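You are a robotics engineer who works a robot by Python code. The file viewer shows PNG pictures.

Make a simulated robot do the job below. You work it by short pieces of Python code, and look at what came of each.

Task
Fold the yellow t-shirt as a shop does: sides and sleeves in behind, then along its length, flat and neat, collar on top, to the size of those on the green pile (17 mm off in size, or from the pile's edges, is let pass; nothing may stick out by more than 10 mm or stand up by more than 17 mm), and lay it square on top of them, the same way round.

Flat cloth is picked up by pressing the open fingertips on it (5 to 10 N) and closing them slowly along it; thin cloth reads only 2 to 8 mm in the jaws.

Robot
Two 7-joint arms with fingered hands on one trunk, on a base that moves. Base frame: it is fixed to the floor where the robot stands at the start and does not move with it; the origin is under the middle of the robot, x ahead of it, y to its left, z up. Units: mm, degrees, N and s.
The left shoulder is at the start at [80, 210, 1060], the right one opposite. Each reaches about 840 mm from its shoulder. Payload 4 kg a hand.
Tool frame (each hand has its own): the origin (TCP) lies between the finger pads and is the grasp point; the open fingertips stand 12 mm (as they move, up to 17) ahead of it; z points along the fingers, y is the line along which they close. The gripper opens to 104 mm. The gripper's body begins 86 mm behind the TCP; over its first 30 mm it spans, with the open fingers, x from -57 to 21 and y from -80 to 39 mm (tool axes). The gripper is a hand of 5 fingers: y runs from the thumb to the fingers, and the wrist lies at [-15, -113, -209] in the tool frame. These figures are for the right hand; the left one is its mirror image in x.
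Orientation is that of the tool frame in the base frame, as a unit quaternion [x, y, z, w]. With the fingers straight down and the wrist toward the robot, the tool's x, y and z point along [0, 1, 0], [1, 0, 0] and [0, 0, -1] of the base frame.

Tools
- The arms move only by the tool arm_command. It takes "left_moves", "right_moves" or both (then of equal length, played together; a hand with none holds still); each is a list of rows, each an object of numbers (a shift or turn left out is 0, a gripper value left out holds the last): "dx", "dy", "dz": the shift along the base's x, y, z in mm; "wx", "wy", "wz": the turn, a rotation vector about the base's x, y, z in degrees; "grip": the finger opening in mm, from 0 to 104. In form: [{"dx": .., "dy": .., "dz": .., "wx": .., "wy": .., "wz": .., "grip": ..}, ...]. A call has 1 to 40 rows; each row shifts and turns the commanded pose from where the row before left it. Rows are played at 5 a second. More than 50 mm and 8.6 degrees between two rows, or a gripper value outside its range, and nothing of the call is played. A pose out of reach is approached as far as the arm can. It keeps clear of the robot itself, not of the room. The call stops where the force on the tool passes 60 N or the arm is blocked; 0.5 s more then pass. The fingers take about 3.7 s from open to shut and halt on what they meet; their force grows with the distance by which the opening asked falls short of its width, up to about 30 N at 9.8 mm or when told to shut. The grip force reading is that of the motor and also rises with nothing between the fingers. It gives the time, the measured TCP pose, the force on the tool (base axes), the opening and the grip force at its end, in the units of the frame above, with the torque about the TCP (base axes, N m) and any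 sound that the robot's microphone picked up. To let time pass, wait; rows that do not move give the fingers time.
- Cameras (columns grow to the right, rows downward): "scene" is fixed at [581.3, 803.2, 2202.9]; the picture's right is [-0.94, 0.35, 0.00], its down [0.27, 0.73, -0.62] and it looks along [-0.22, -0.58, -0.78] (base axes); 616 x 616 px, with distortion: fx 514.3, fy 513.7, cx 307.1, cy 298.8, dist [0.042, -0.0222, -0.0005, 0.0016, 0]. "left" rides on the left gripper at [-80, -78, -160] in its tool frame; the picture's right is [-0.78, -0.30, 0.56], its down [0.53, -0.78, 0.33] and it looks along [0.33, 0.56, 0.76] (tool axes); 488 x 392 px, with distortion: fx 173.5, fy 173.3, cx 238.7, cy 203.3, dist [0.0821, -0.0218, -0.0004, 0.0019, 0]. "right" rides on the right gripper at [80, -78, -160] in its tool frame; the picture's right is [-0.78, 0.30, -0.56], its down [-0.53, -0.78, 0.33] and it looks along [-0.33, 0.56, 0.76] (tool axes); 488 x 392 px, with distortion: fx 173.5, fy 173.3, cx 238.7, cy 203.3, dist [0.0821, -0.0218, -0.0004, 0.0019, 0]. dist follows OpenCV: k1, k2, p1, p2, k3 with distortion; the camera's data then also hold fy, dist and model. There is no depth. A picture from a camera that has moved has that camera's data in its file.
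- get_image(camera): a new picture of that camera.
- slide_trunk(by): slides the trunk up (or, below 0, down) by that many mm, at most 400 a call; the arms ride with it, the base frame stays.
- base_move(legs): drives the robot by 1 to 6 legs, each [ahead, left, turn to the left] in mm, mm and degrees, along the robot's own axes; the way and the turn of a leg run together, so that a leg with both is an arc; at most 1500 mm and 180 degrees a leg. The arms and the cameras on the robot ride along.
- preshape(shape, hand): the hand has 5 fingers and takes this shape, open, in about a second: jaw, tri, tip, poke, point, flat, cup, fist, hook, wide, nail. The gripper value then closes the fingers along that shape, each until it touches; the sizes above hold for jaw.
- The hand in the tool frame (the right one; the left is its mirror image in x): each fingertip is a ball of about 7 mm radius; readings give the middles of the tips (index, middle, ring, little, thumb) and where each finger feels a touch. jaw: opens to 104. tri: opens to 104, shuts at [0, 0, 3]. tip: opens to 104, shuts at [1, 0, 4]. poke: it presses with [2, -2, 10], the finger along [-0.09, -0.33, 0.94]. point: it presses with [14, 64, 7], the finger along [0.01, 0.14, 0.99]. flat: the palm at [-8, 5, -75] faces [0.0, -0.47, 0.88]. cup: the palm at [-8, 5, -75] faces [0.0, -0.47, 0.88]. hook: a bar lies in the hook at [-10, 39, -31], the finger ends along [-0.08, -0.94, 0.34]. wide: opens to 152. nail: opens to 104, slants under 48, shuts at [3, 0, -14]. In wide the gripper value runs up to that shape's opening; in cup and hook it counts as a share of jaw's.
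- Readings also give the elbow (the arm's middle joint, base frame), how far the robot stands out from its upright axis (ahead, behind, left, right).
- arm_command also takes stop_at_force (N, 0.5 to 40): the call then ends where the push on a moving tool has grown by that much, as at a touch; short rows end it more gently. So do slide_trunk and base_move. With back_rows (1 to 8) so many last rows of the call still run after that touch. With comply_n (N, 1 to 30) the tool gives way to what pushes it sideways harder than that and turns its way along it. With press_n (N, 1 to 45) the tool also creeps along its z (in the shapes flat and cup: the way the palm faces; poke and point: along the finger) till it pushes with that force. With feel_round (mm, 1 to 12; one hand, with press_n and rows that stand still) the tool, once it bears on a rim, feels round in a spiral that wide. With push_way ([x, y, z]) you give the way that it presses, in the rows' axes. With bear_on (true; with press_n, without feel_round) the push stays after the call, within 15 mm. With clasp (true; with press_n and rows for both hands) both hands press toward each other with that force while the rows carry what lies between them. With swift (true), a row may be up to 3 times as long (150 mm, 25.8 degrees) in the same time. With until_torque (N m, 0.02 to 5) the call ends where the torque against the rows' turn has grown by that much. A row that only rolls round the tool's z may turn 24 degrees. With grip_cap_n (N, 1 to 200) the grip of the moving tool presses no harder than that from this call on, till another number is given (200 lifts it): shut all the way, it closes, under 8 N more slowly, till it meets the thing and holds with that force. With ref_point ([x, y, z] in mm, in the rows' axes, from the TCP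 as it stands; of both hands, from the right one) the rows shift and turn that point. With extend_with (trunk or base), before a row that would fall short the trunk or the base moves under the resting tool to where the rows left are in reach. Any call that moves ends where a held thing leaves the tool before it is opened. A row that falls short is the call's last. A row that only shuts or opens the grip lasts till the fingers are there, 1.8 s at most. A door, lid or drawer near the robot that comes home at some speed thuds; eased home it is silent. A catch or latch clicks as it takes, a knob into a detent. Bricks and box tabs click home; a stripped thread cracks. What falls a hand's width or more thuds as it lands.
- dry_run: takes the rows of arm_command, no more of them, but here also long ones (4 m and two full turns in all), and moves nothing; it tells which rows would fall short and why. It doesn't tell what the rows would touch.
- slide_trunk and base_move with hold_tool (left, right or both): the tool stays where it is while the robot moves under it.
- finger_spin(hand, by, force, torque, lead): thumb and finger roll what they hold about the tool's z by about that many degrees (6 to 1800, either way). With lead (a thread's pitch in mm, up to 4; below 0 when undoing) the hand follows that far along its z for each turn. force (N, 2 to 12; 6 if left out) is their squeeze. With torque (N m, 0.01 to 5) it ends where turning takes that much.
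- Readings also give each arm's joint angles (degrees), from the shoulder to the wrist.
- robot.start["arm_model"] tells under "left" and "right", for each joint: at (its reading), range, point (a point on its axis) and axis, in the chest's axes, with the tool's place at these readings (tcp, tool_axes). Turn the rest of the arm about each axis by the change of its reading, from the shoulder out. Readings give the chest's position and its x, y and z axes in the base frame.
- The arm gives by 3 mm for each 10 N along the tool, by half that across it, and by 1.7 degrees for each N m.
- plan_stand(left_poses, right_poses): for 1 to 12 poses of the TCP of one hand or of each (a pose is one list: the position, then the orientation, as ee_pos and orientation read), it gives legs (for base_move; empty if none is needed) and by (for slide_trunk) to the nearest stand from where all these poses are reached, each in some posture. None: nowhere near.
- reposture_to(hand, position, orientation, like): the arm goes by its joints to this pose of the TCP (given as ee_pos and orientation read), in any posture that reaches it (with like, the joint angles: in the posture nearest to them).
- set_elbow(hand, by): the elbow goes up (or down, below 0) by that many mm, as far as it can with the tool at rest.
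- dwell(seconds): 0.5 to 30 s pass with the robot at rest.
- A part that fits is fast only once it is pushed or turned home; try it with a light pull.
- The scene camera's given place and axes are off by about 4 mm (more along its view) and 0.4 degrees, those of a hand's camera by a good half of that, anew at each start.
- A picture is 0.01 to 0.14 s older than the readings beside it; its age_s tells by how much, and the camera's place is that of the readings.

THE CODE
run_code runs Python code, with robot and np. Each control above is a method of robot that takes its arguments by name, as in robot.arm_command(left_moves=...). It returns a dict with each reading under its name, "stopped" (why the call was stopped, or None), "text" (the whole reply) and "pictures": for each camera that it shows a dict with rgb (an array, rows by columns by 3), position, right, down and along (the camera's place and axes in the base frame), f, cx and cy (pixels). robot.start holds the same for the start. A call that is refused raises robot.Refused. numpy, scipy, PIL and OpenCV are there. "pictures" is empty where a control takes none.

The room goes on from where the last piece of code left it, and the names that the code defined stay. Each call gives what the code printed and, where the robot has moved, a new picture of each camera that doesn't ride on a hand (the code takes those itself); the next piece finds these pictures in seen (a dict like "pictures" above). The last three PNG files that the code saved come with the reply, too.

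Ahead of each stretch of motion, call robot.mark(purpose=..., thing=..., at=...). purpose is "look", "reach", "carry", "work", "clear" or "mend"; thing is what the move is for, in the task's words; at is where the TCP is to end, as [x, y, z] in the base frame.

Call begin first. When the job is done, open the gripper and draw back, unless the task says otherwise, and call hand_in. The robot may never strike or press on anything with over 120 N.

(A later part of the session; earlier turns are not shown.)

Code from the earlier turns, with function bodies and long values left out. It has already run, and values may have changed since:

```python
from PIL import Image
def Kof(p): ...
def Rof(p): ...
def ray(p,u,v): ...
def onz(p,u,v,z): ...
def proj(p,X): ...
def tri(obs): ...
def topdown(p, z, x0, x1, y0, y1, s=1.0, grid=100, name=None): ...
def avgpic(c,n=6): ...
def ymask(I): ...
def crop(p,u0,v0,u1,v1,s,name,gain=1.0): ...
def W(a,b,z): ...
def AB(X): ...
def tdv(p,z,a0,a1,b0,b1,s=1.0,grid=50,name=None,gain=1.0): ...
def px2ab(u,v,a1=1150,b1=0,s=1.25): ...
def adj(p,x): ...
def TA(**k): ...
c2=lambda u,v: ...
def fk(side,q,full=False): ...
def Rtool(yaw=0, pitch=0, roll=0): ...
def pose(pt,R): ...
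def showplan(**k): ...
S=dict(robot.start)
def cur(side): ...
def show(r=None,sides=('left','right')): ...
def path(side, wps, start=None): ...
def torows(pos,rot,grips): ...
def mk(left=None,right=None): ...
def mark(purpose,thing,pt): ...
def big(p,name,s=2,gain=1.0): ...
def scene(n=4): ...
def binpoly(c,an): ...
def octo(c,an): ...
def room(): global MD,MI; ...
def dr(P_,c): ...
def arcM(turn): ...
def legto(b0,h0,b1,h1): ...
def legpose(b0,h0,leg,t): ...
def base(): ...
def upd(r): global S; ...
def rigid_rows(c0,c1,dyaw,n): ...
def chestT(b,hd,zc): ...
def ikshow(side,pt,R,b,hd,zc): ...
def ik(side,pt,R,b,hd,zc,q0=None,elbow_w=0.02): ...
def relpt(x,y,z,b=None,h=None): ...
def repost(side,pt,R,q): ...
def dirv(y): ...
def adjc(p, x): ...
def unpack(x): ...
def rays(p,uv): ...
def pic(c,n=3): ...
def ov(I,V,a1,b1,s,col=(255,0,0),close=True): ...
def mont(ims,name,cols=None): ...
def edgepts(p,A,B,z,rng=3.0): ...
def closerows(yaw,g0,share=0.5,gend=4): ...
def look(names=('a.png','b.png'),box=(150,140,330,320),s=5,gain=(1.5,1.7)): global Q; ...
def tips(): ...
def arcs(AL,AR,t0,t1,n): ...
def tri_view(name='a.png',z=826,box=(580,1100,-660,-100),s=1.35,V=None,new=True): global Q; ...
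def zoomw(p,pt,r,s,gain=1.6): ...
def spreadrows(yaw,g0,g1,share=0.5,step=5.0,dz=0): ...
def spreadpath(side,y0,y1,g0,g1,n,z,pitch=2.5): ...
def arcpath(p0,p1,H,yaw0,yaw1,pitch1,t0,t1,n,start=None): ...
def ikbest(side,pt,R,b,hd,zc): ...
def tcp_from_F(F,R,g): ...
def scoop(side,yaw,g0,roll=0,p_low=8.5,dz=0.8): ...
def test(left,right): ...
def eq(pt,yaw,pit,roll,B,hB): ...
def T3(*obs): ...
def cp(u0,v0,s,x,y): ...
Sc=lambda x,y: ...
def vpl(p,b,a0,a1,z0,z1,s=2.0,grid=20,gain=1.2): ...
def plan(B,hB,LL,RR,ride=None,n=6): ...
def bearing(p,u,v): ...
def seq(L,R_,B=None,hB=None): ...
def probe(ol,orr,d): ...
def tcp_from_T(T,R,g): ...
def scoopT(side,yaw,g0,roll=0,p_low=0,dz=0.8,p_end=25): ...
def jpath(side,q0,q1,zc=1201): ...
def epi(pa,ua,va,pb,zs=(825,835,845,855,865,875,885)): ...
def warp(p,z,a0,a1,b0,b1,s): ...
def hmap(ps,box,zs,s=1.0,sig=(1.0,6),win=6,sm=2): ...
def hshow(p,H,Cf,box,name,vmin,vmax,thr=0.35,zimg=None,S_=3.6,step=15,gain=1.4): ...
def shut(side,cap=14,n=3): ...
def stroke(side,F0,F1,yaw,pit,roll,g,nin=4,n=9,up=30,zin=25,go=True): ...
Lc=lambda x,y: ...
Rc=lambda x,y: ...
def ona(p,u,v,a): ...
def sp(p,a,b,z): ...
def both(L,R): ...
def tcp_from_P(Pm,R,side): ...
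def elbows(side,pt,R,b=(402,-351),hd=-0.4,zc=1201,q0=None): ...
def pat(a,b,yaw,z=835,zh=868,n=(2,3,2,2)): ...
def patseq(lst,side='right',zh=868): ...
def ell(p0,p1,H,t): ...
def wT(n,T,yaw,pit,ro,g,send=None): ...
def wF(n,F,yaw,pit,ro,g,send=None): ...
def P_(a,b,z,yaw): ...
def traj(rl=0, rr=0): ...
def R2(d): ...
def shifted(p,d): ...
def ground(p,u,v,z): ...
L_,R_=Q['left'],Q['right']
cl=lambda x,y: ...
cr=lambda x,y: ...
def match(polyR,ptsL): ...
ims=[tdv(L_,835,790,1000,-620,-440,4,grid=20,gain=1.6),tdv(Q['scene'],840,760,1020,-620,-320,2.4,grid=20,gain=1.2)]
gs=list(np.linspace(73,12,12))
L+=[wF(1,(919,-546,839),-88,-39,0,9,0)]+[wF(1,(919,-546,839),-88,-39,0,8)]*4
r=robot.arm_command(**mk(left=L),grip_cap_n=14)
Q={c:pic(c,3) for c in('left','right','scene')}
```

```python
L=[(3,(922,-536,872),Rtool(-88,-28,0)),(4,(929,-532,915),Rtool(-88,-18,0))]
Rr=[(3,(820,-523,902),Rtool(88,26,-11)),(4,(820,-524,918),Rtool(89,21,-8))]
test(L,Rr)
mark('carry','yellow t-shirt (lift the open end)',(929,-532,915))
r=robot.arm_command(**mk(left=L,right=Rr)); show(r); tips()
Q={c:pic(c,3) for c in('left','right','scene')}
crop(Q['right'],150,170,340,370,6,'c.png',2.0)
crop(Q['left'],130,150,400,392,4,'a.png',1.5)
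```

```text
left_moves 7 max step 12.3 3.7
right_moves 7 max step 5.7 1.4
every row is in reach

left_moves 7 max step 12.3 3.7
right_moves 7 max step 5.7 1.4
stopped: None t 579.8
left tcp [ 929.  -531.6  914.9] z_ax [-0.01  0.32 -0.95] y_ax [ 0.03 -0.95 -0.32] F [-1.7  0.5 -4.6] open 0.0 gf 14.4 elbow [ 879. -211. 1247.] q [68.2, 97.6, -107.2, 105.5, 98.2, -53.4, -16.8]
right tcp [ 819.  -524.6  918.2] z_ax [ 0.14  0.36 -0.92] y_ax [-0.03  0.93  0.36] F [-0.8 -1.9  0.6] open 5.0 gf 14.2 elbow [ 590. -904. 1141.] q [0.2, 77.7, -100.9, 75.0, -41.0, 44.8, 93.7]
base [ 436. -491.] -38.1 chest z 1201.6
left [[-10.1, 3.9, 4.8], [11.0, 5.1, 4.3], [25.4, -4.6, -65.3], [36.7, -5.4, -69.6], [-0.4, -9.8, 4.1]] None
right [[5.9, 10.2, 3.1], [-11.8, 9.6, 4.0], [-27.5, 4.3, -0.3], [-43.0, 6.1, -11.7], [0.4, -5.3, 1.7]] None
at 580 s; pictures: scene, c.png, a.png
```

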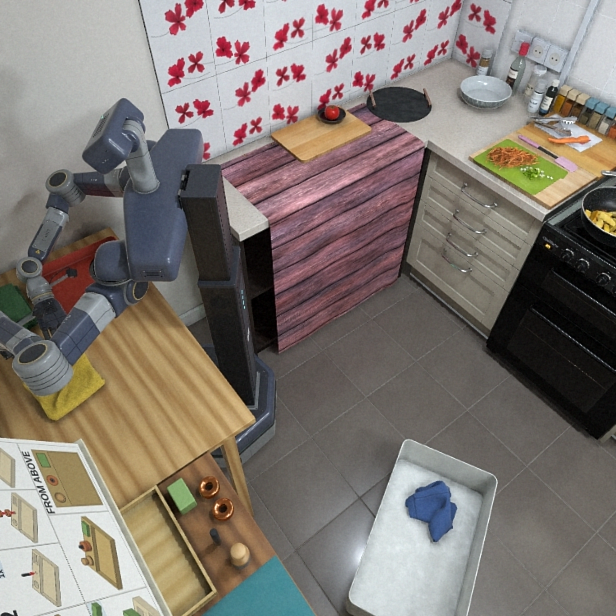

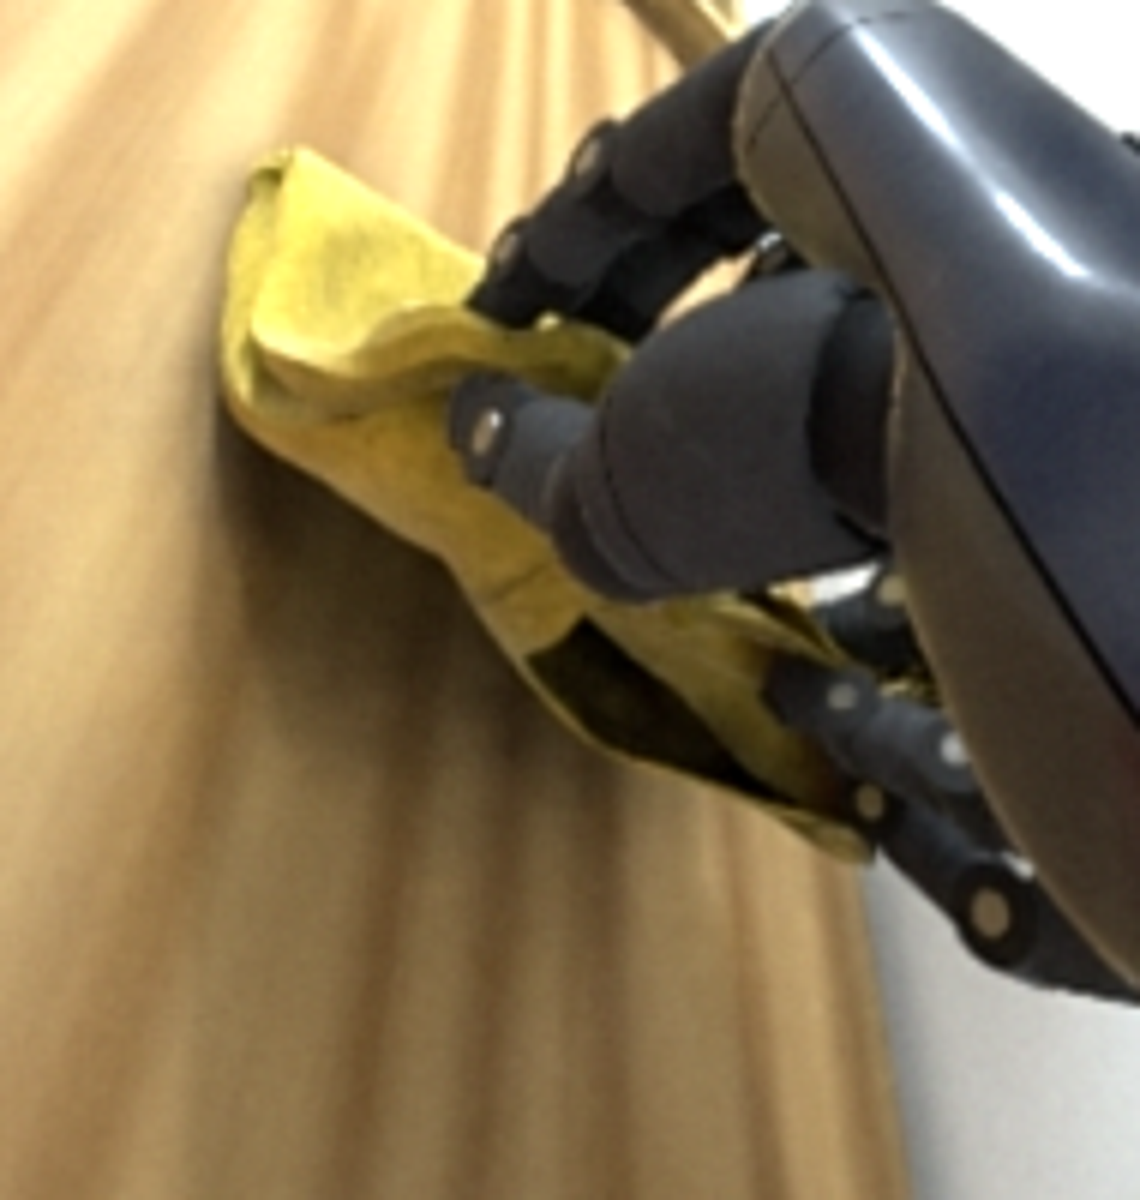

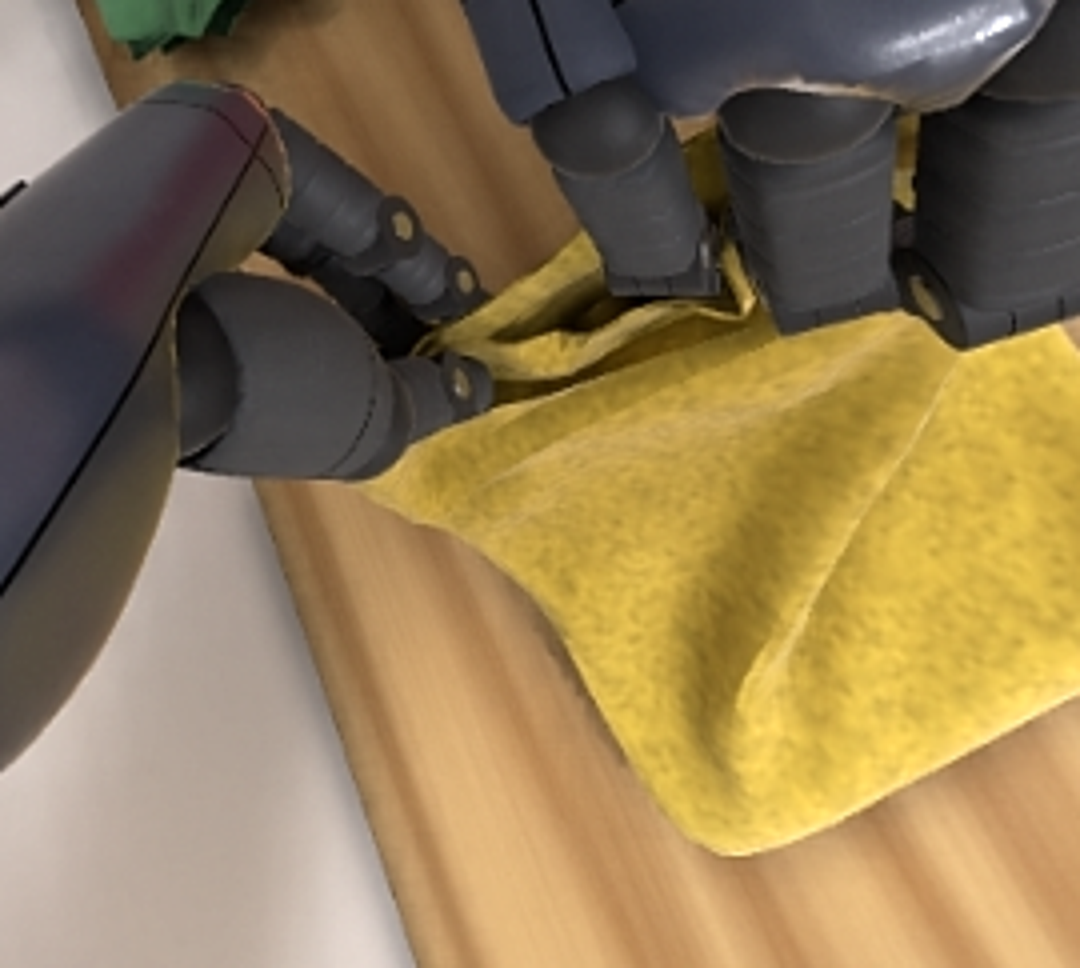

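```python
L=[(4,(934,-545,975),Rtool(-89,-6,0)),(5,(962,-600,1062),Rtool(-89,10,3))]
Rr=[(4,(824,-539,976),Rtool(90,6,-8)),(5,(852,-595,1062),Rtool(91,-10,-8))]
test(L,Rr)
mark('carry','yellow t-shirt (to the green pile)',(1000,-760,885))
r=robot.arm_command(**mk(left=L,right=Rr)); show(r); tips()
Q={c:pic(c,3) for c in('left','right','scene')}
mont([Image.fromarray(np.clip(Q[c]['rgb']*g_,0,255).astype(np.uint8)).resize((976,784),Image.BICUBIC) for c,g_ in(('left',1.35),('right',1.6))],'hc.png',2)
crop(Q['scene'],0,260,140,420,7,'b.png',1.15)
```

```text
left_moves 9 max step 24.8 3.3
right_moves 9 max step 24.9 3.7
every row is in reach

left_moves 9 max step 24.8 3.3
right_moves 9 max step 24.9 3.7
stopped: None t 582.1
left tcp [ 962.  -600.4 1062.7] z_ax [ 0.05 -0.17 -0.98] y_ax [ 0.01 -0.98  0.18] F [-0.7 -0.5 -0.9] open 0.0 gf 14.2 elbow [ 852. -172. 1227.] q [77.1, 94.9, -83.7, 103.0, 116.5, -51.7, -32.0]
right tcp [ 852.5 -595.4 1062.7] z_ax [ 0.13 -0.18 -0.98] y_ax [ 0.01  0.98 -0.18] F [-0.7 -0.5 -0.1] open 5.0 gf 14.1 elbow [ 601. -856. 1326.] q [-9.0, 113.1, -105.5, 69.0, -43.2, 64.4, 117.2]
base [ 436. -491.] -38.1 chest z 1203.1
left [[-9.6, 3.8, 3.9], [11.0, 5.1, 4.3], [25.4, -4.6, -65.3], [36.7, -5.4, -69.6], [-0.4, -9.8, 4.1]] None
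right [[5.9, 10.2, 3.1], [-11.8, 9.6, 4.0], [-27.5, 4.3, -0.3], [-43.0, 6.1, -11.7], [0.8, -6.3, 1.2]] None
at 582 s; pictures: scene, hc.png, b.png
```

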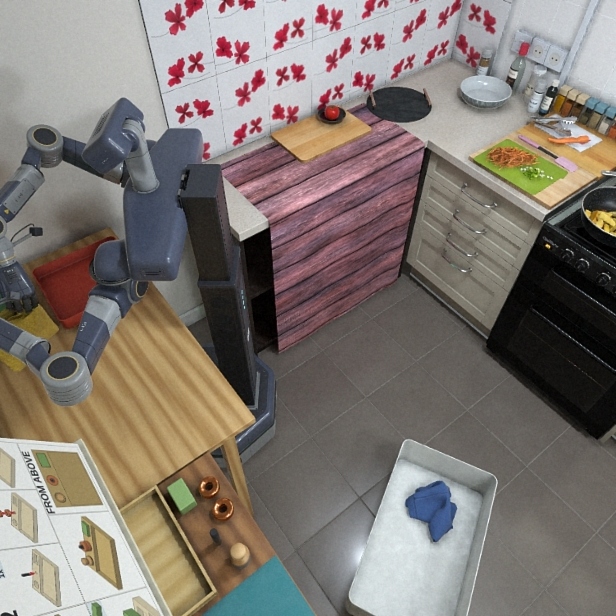

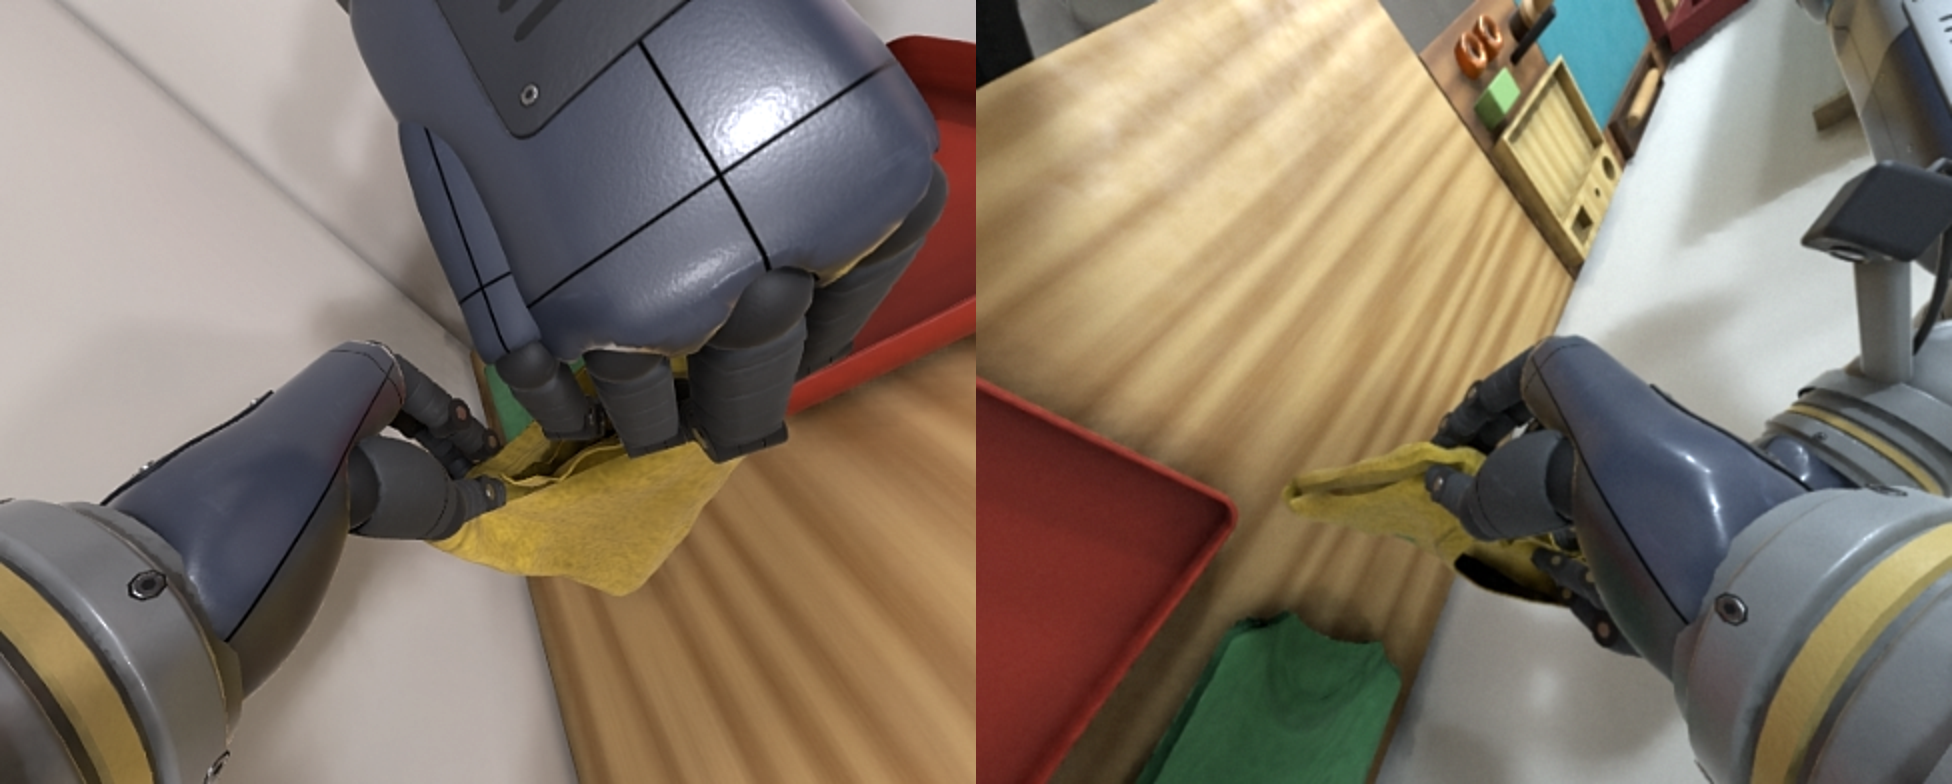

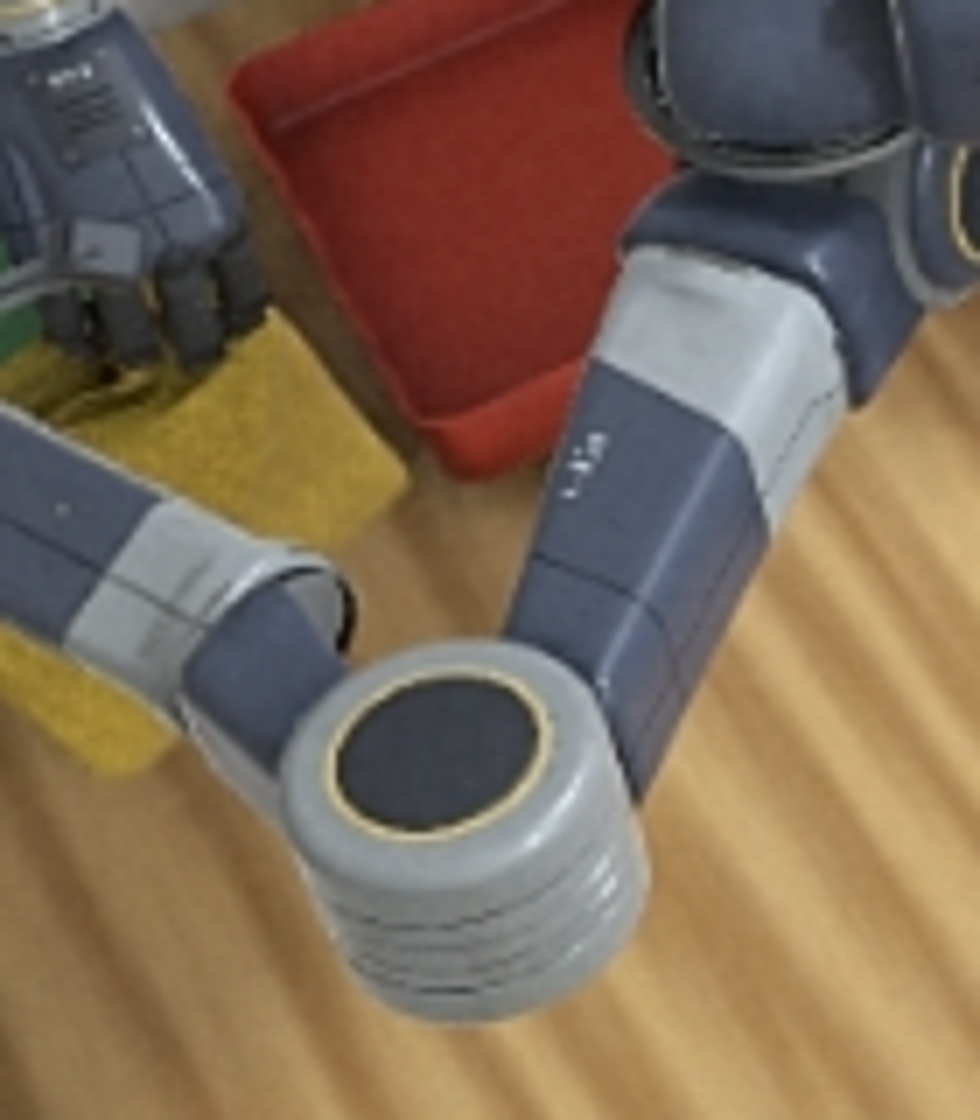

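```python
L_,R_,S_=Q['left'],Q['right'],Q['scene']
print('near bottom',T3((R_,*cp(0,0,2,1284-976,500)),(S_,*cp(0,260,7,412,480))))
print('far bottom',T3((L_,*cp(0,0,2,628,596)),(S_,*cp(0,260,7,120,778))))
for c in Q: print(c,AB(Q[c]['position']).round())
crop(R_,140,205,320,315,7,'c.png',1.9)
crop(L_,205,200,385,310,7,'a.png',1.4)
tdv(R_,858,820,1090,-980,-680,3.2,grid=20,gain=1.9,name='t.png')
```

```text
near bottom (array([ 831., -637.,  873.]), [1.5, 1.5])
far bottom (array([ 983., -569.,  860.]), [2.2, 2.2])
left [ 874. -502. 1202.]
right [ 754. -639. 1223.]
scene [ 797.  592. 2208.]
at 582 s; pictures: c.png, a.png, t.png
```

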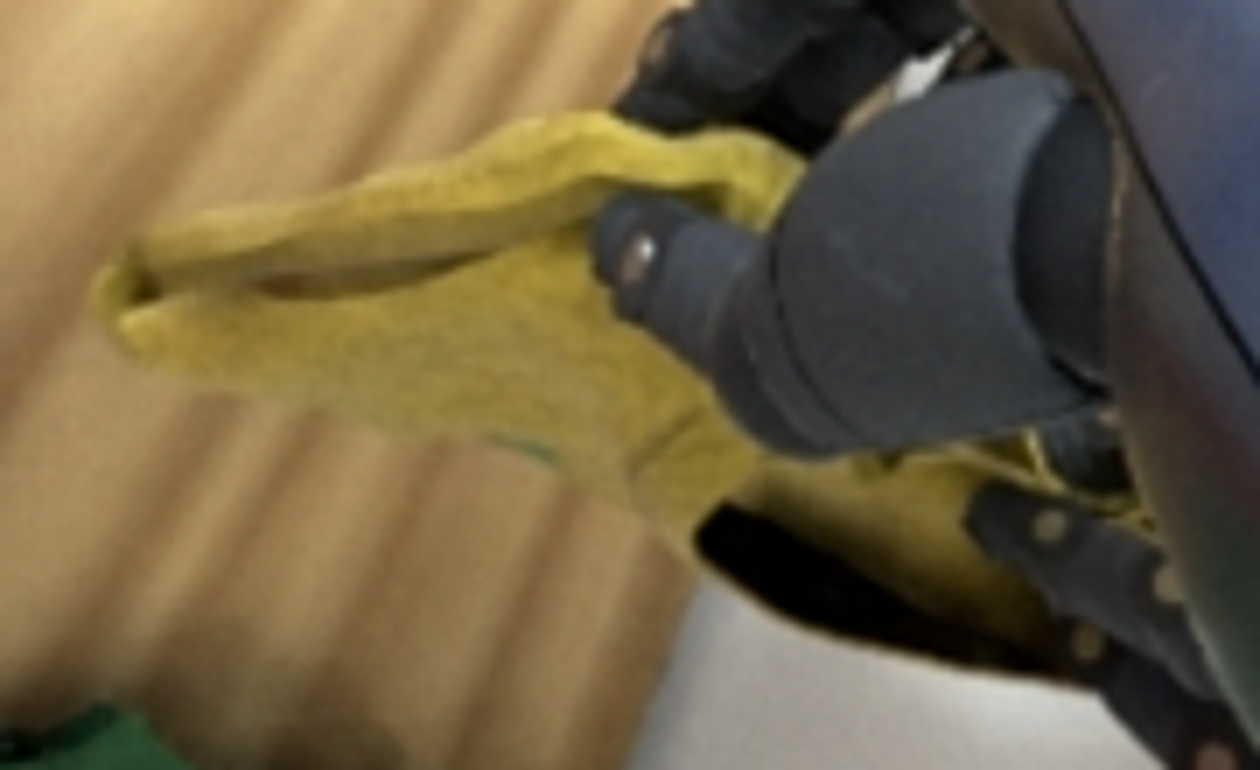

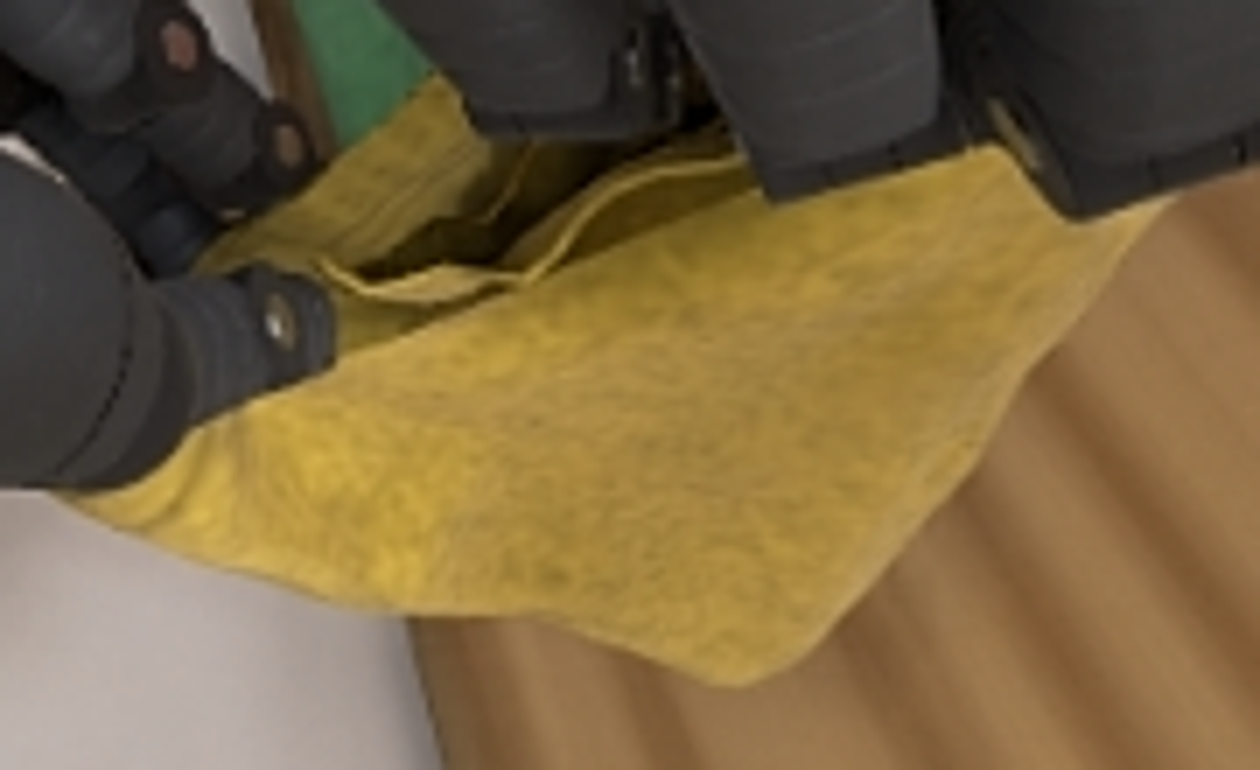

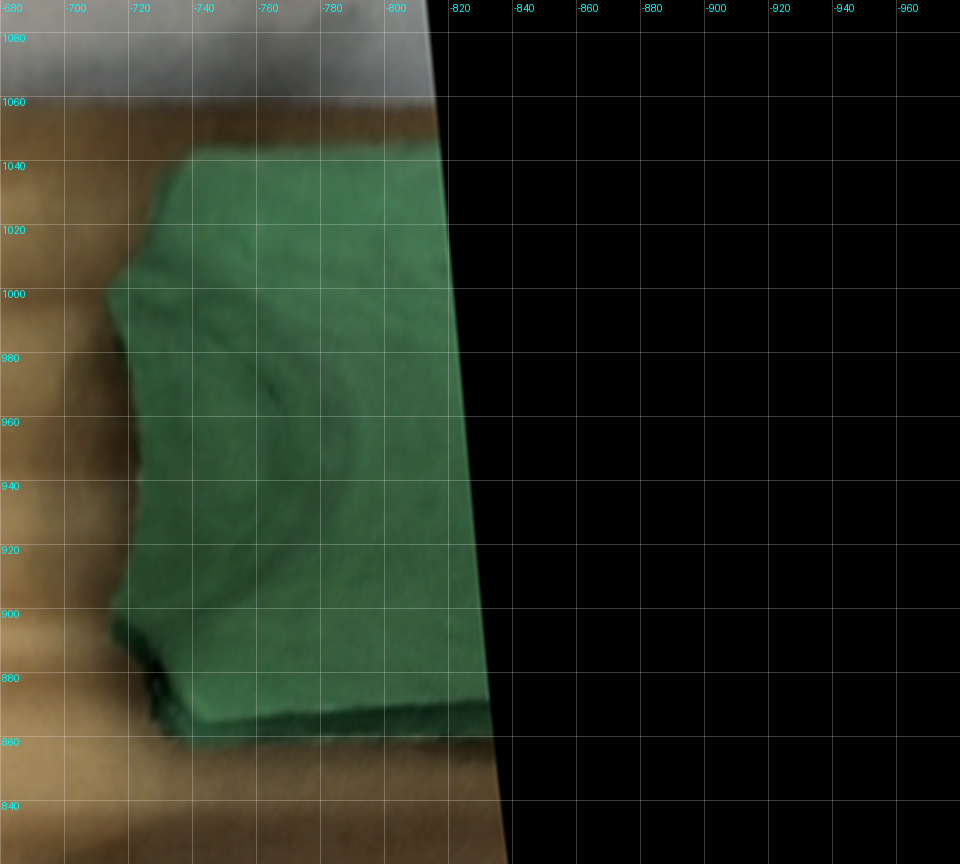

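```python
L=[(4,(990,-705,1088),Rtool(-90,14,6)),(6,(1004,-895,1090),Rtool(-93,20,9)),(5,(1005,-972,1080),Rtool(-96,24,10))]
Rr=[(4,(881,-697,1088),Rtool(90,-16,-10)),(6,(896,-880,1090),Rtool(88,-27,-12)),(5,(898,-952,1080),Rtool(86,-32,-13))]
test(L,Rr)
q=np.array(S['right_joint angles'])
for n,pt,R in Rr:
    q,e1,e2,el=ik('right',pt,R,base()[0],base()[1],1203,q0=q,elbow_w=0.001); print(pt,q.round(),round(e1,1),el.round(),'wrist',(np.array(pt)+AB(R@np.array([-15,-113,-209.]))).round())
q=np.array(S['left_joint angles'])
for n,pt,R in L:
    q,e1,e2,el=ik('left',pt,R,base()[0],base()[1],1203,q0=q,elbow_w=0.001); print(pt,q.round(),round(e1,1),el.round(),'wrist',(np.array(pt)+AB(R@np.array([15,-113,-209.]))).round(),'palm',(np.array(pt)+AB(R@np.array([57,40,-70.]))).round())
```

```text
left_moves 15 max step 35.6 1.3
right_moves 15 max step 34.4 2.0
every row is in reach

(881, -697, 1088) [ -2. 105. -90.  59. -62.  81. 112.] 0.0 [ 591. -887. 1282.] wrist [ 855. -748. 1319.]
(896, -880, 1090) [  5. 105. -92.  44. -68.  86.  93.] 0.0 [ 565. -915. 1283.] wrist [ 861. -885. 1325.]
(898, -952, 1080) [  6. 105. -99.  37. -68.  84.  86.] 0.0 [ 562. -917. 1285.] wrist [ 860. -934. 1314.]
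(990, -705, 1088) [ 56.  91. -78.  88. 105. -53. -26.] 0.0 [ 906. -261. 1202.] wrist [ 987. -545. 1264.] palm [1039. -727. 1171.]
(1004, -895, 1090) [ 22.  87. -73.  55.  97. -48. -34.] 0.0 [ 920. -436. 1180.] wrist [1003. -717. 1248.] palm [1047. -911. 1177.]
(1005, -972, 1080) [  5.  83. -56.  32.  93. -49. -52.] 0.0 [ 883. -522. 1157.] wrist [1014. -784. 1225.] palm [1046. -984. 1169.]
at 584 s; pictures: scene
```

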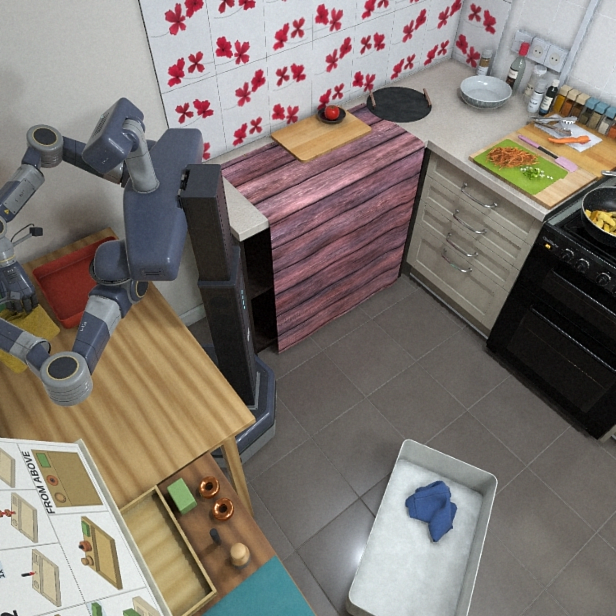

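```python
mark('carry','yellow t-shirt (to the green pile)',(995,-760,885))
r=robot.arm_command(**mk(left=L,right=Rr)); show(r)
Q={c:pic(c,3) for c in('left','right','scene')}
mont([Image.fromarray(np.clip(Q[c]['rgb']*g_,0,255).astype(np.uint8)).resize((976,784),Image.BICUBIC) for c,g_ in(('left',1.35),('right',1.6))],'hc.png',2)
for c in Q: print(c,AB(Q[c]['position']).round())
```

```text
left_moves 15 max step 35.6 1.3
right_moves 15 max step 34.4 2.0
stopped: None t 588.6
left tcp [1005.2 -971.9 1079.9] z_ax [ 0.12 -0.42 -0.9 ] y_ax [-0.16 -0.9   0.4 ] F [-2.   0.5 -2.1] open 0.0 gf 14.2 elbow [ 905. -500. 1194.] q [9.9, 88.3, -78.2, 38.3, 112.5, -41.5, -49.6]
right tcp [ 897.9 -951.4 1079.5] z_ax [ 0.16 -0.54 -0.83] y_ax [ 0.17  0.84 -0.51] F [ 0.   0.1 -0.4] open 5.0 gf 14.2 elbow [ 555. -920. 1312.] q [7.4, 109.3, -108.3, 42.3, -58.1, 79.6, 86.8]
base [ 436. -491.] -38.1 chest z 1206.6
left [ 920. -832. 1180.]
right [ 785. -920. 1234.]
scene [ 797.  592. 2208.]
at 589 s; pictures: scene, hc.png
```

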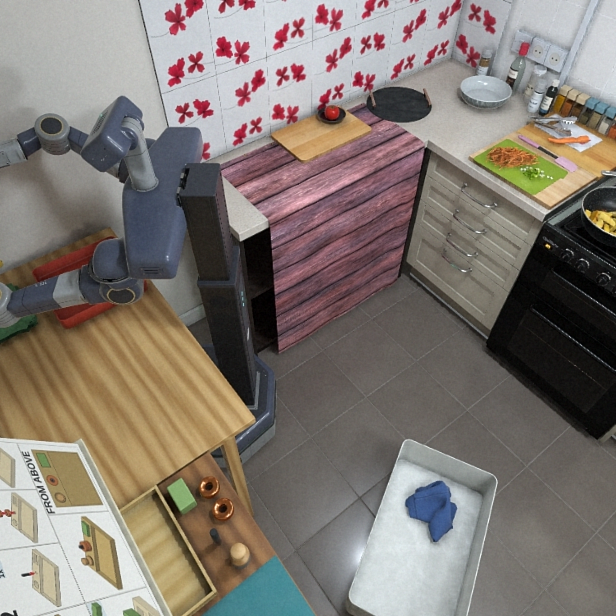

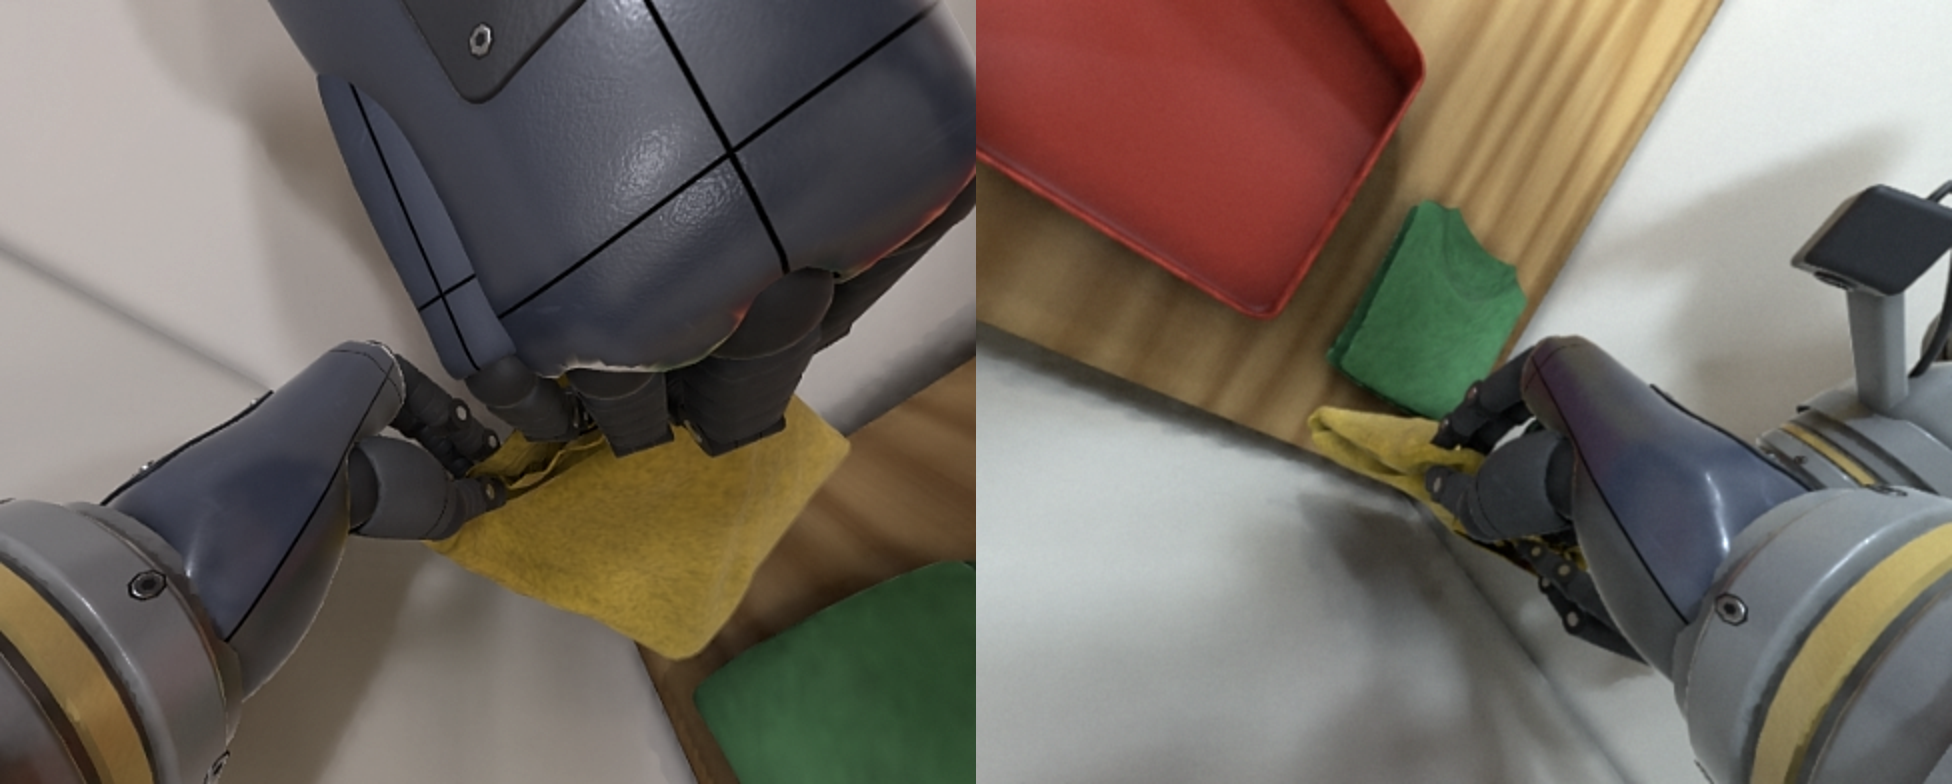

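```python
L_,R_=Q['left'],Q['right']
print('near bottom',T3((R_,*cp(0,0,2,1308-976,418)),(L_,*cp(0,0,2,850,446))))
for z in (870,880,890): print(z,'far bottom',ground(L_,*cp(0,0,2,682,658),z).round(),'near',ground(L_,*cp(0,0,2,850,446),z).round())
print('pile near fold corner',T3((R_,*cp(0,0,2,1341-976,368)),(L_,*cp(0,0,2,962,562))))
QP=Q
mont([tdv(L_,858,820,1090,-1060,-680,2.5,grid=20,gain=1.6),tdv(R_,858,820,1090,-1060,-680,2.5,grid=20,gain=1.6)],'t.png',2)
```

```text
near bottom (array([ 865., -985.,  909.]), [0.9, 0.9])
870 far bottom [ 880. -540.] near [ 880. -540.]
880 far bottom [ 880. -540.] near [ 880. -540.]
890 far bottom [ 880. -540.] near [ 880. -540.]
pile near fold corner (array([ 878., -932.,  864.]), [0.3, 0.3])
at 589 s; pictures: t.png
```

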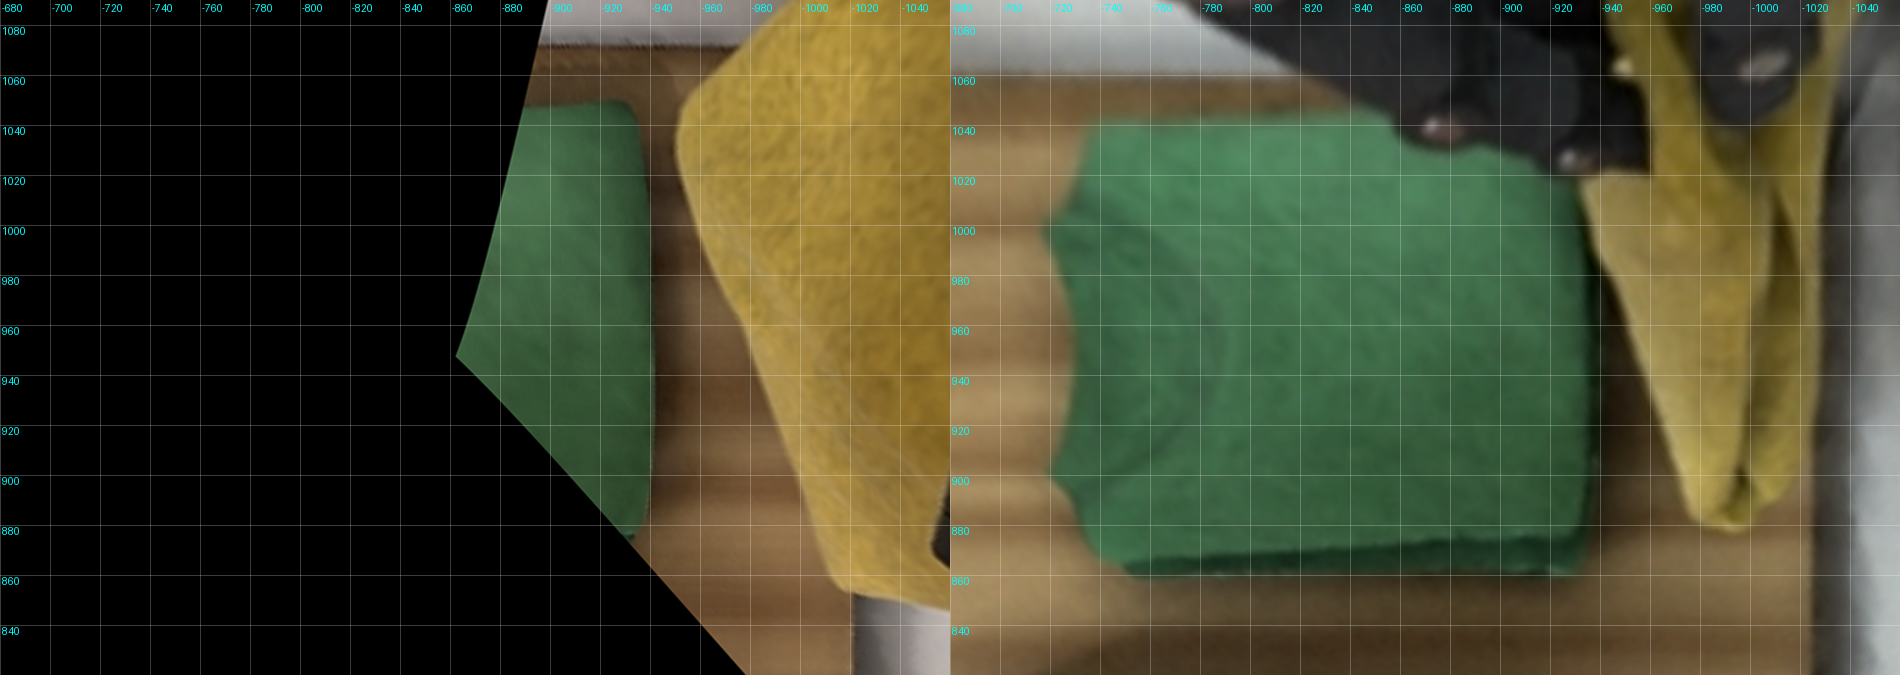

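```python
L=[(4,(1018,-984,1035),Rtool(-94,26,15)),(3,(1020,-950,1024),Rtool(-93,28,15)),(5,(1014,-865,1009),Rtool(-91,31,13))]
Rr=[(4,(913,-952,1035),Rtool(86,-33,-13)),(3,(912,-935,1022),Rtool(87,-33,-13)),(5,(905,-863,1007),Rtool(89,-34,-12))]
test(L,Rr)
r=robot.arm_command(**mk(left=L,right=Rr)); show(r)
Q={c:pic(c,3) for c in('left','right','scene')}
mont([Image.fromarray(np.clip(Q[c]['rgb']*g_,0,255).astype(np.uint8)).resize((976,784),Image.BICUBIC) for c,g_ in(('left',1.35),('right',1.6))],'hc.png',2)
mont([tdv(Q['left'],865,820,1090,-1040,-680,2.5,grid=20,gain=1.6),tdv(Q['right'],865,820,1090,-1040,-680,2.5,grid=20,gain=1.6)],'t.png',2)
for c in Q: print(c,AB(Q[c]['position']).round())
```

```text
left_moves 12 max step 20.1 1.4
right_moves 12 max step 19.2 0.5
every row is in reach

left_moves 12 max step 20.1 1.4
right_moves 12 max step 19.2 0.5
stopped: None t 593.2
left tcp [1013.3 -864.8 1008.3] z_ax [ 0.18 -0.52 -0.83] y_ax [-0.13 -0.85  0.5 ] F [-1.3 -2.  -0.6] open 0.0 gf 13.4 elbow [ 922. -367. 1121.] q [36.0, 75.2, -83.4, 69.8, 106.1, -26.4, -49.1]
right tcp [ 905.  -863.6 1006.8] z_ax [ 0.16 -0.57 -0.81] y_ax [ 0.13  0.82 -0.55] F [ 0.2 -0.8 -0.9] open 5.0 gf 14.3 elbow [ 578. -903. 1294.] q [1.9, 106.7, -112.6, 55.0, -62.9, 69.7, 100.3]
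base [ 436. -491.] -38.1 chest z 1200.1
left [ 917. -719. 1086.]
right [ 794. -830. 1162.]
scene [ 797.  592. 2208.]
at 593 s; pictures: scene, hc.png, t.png
```

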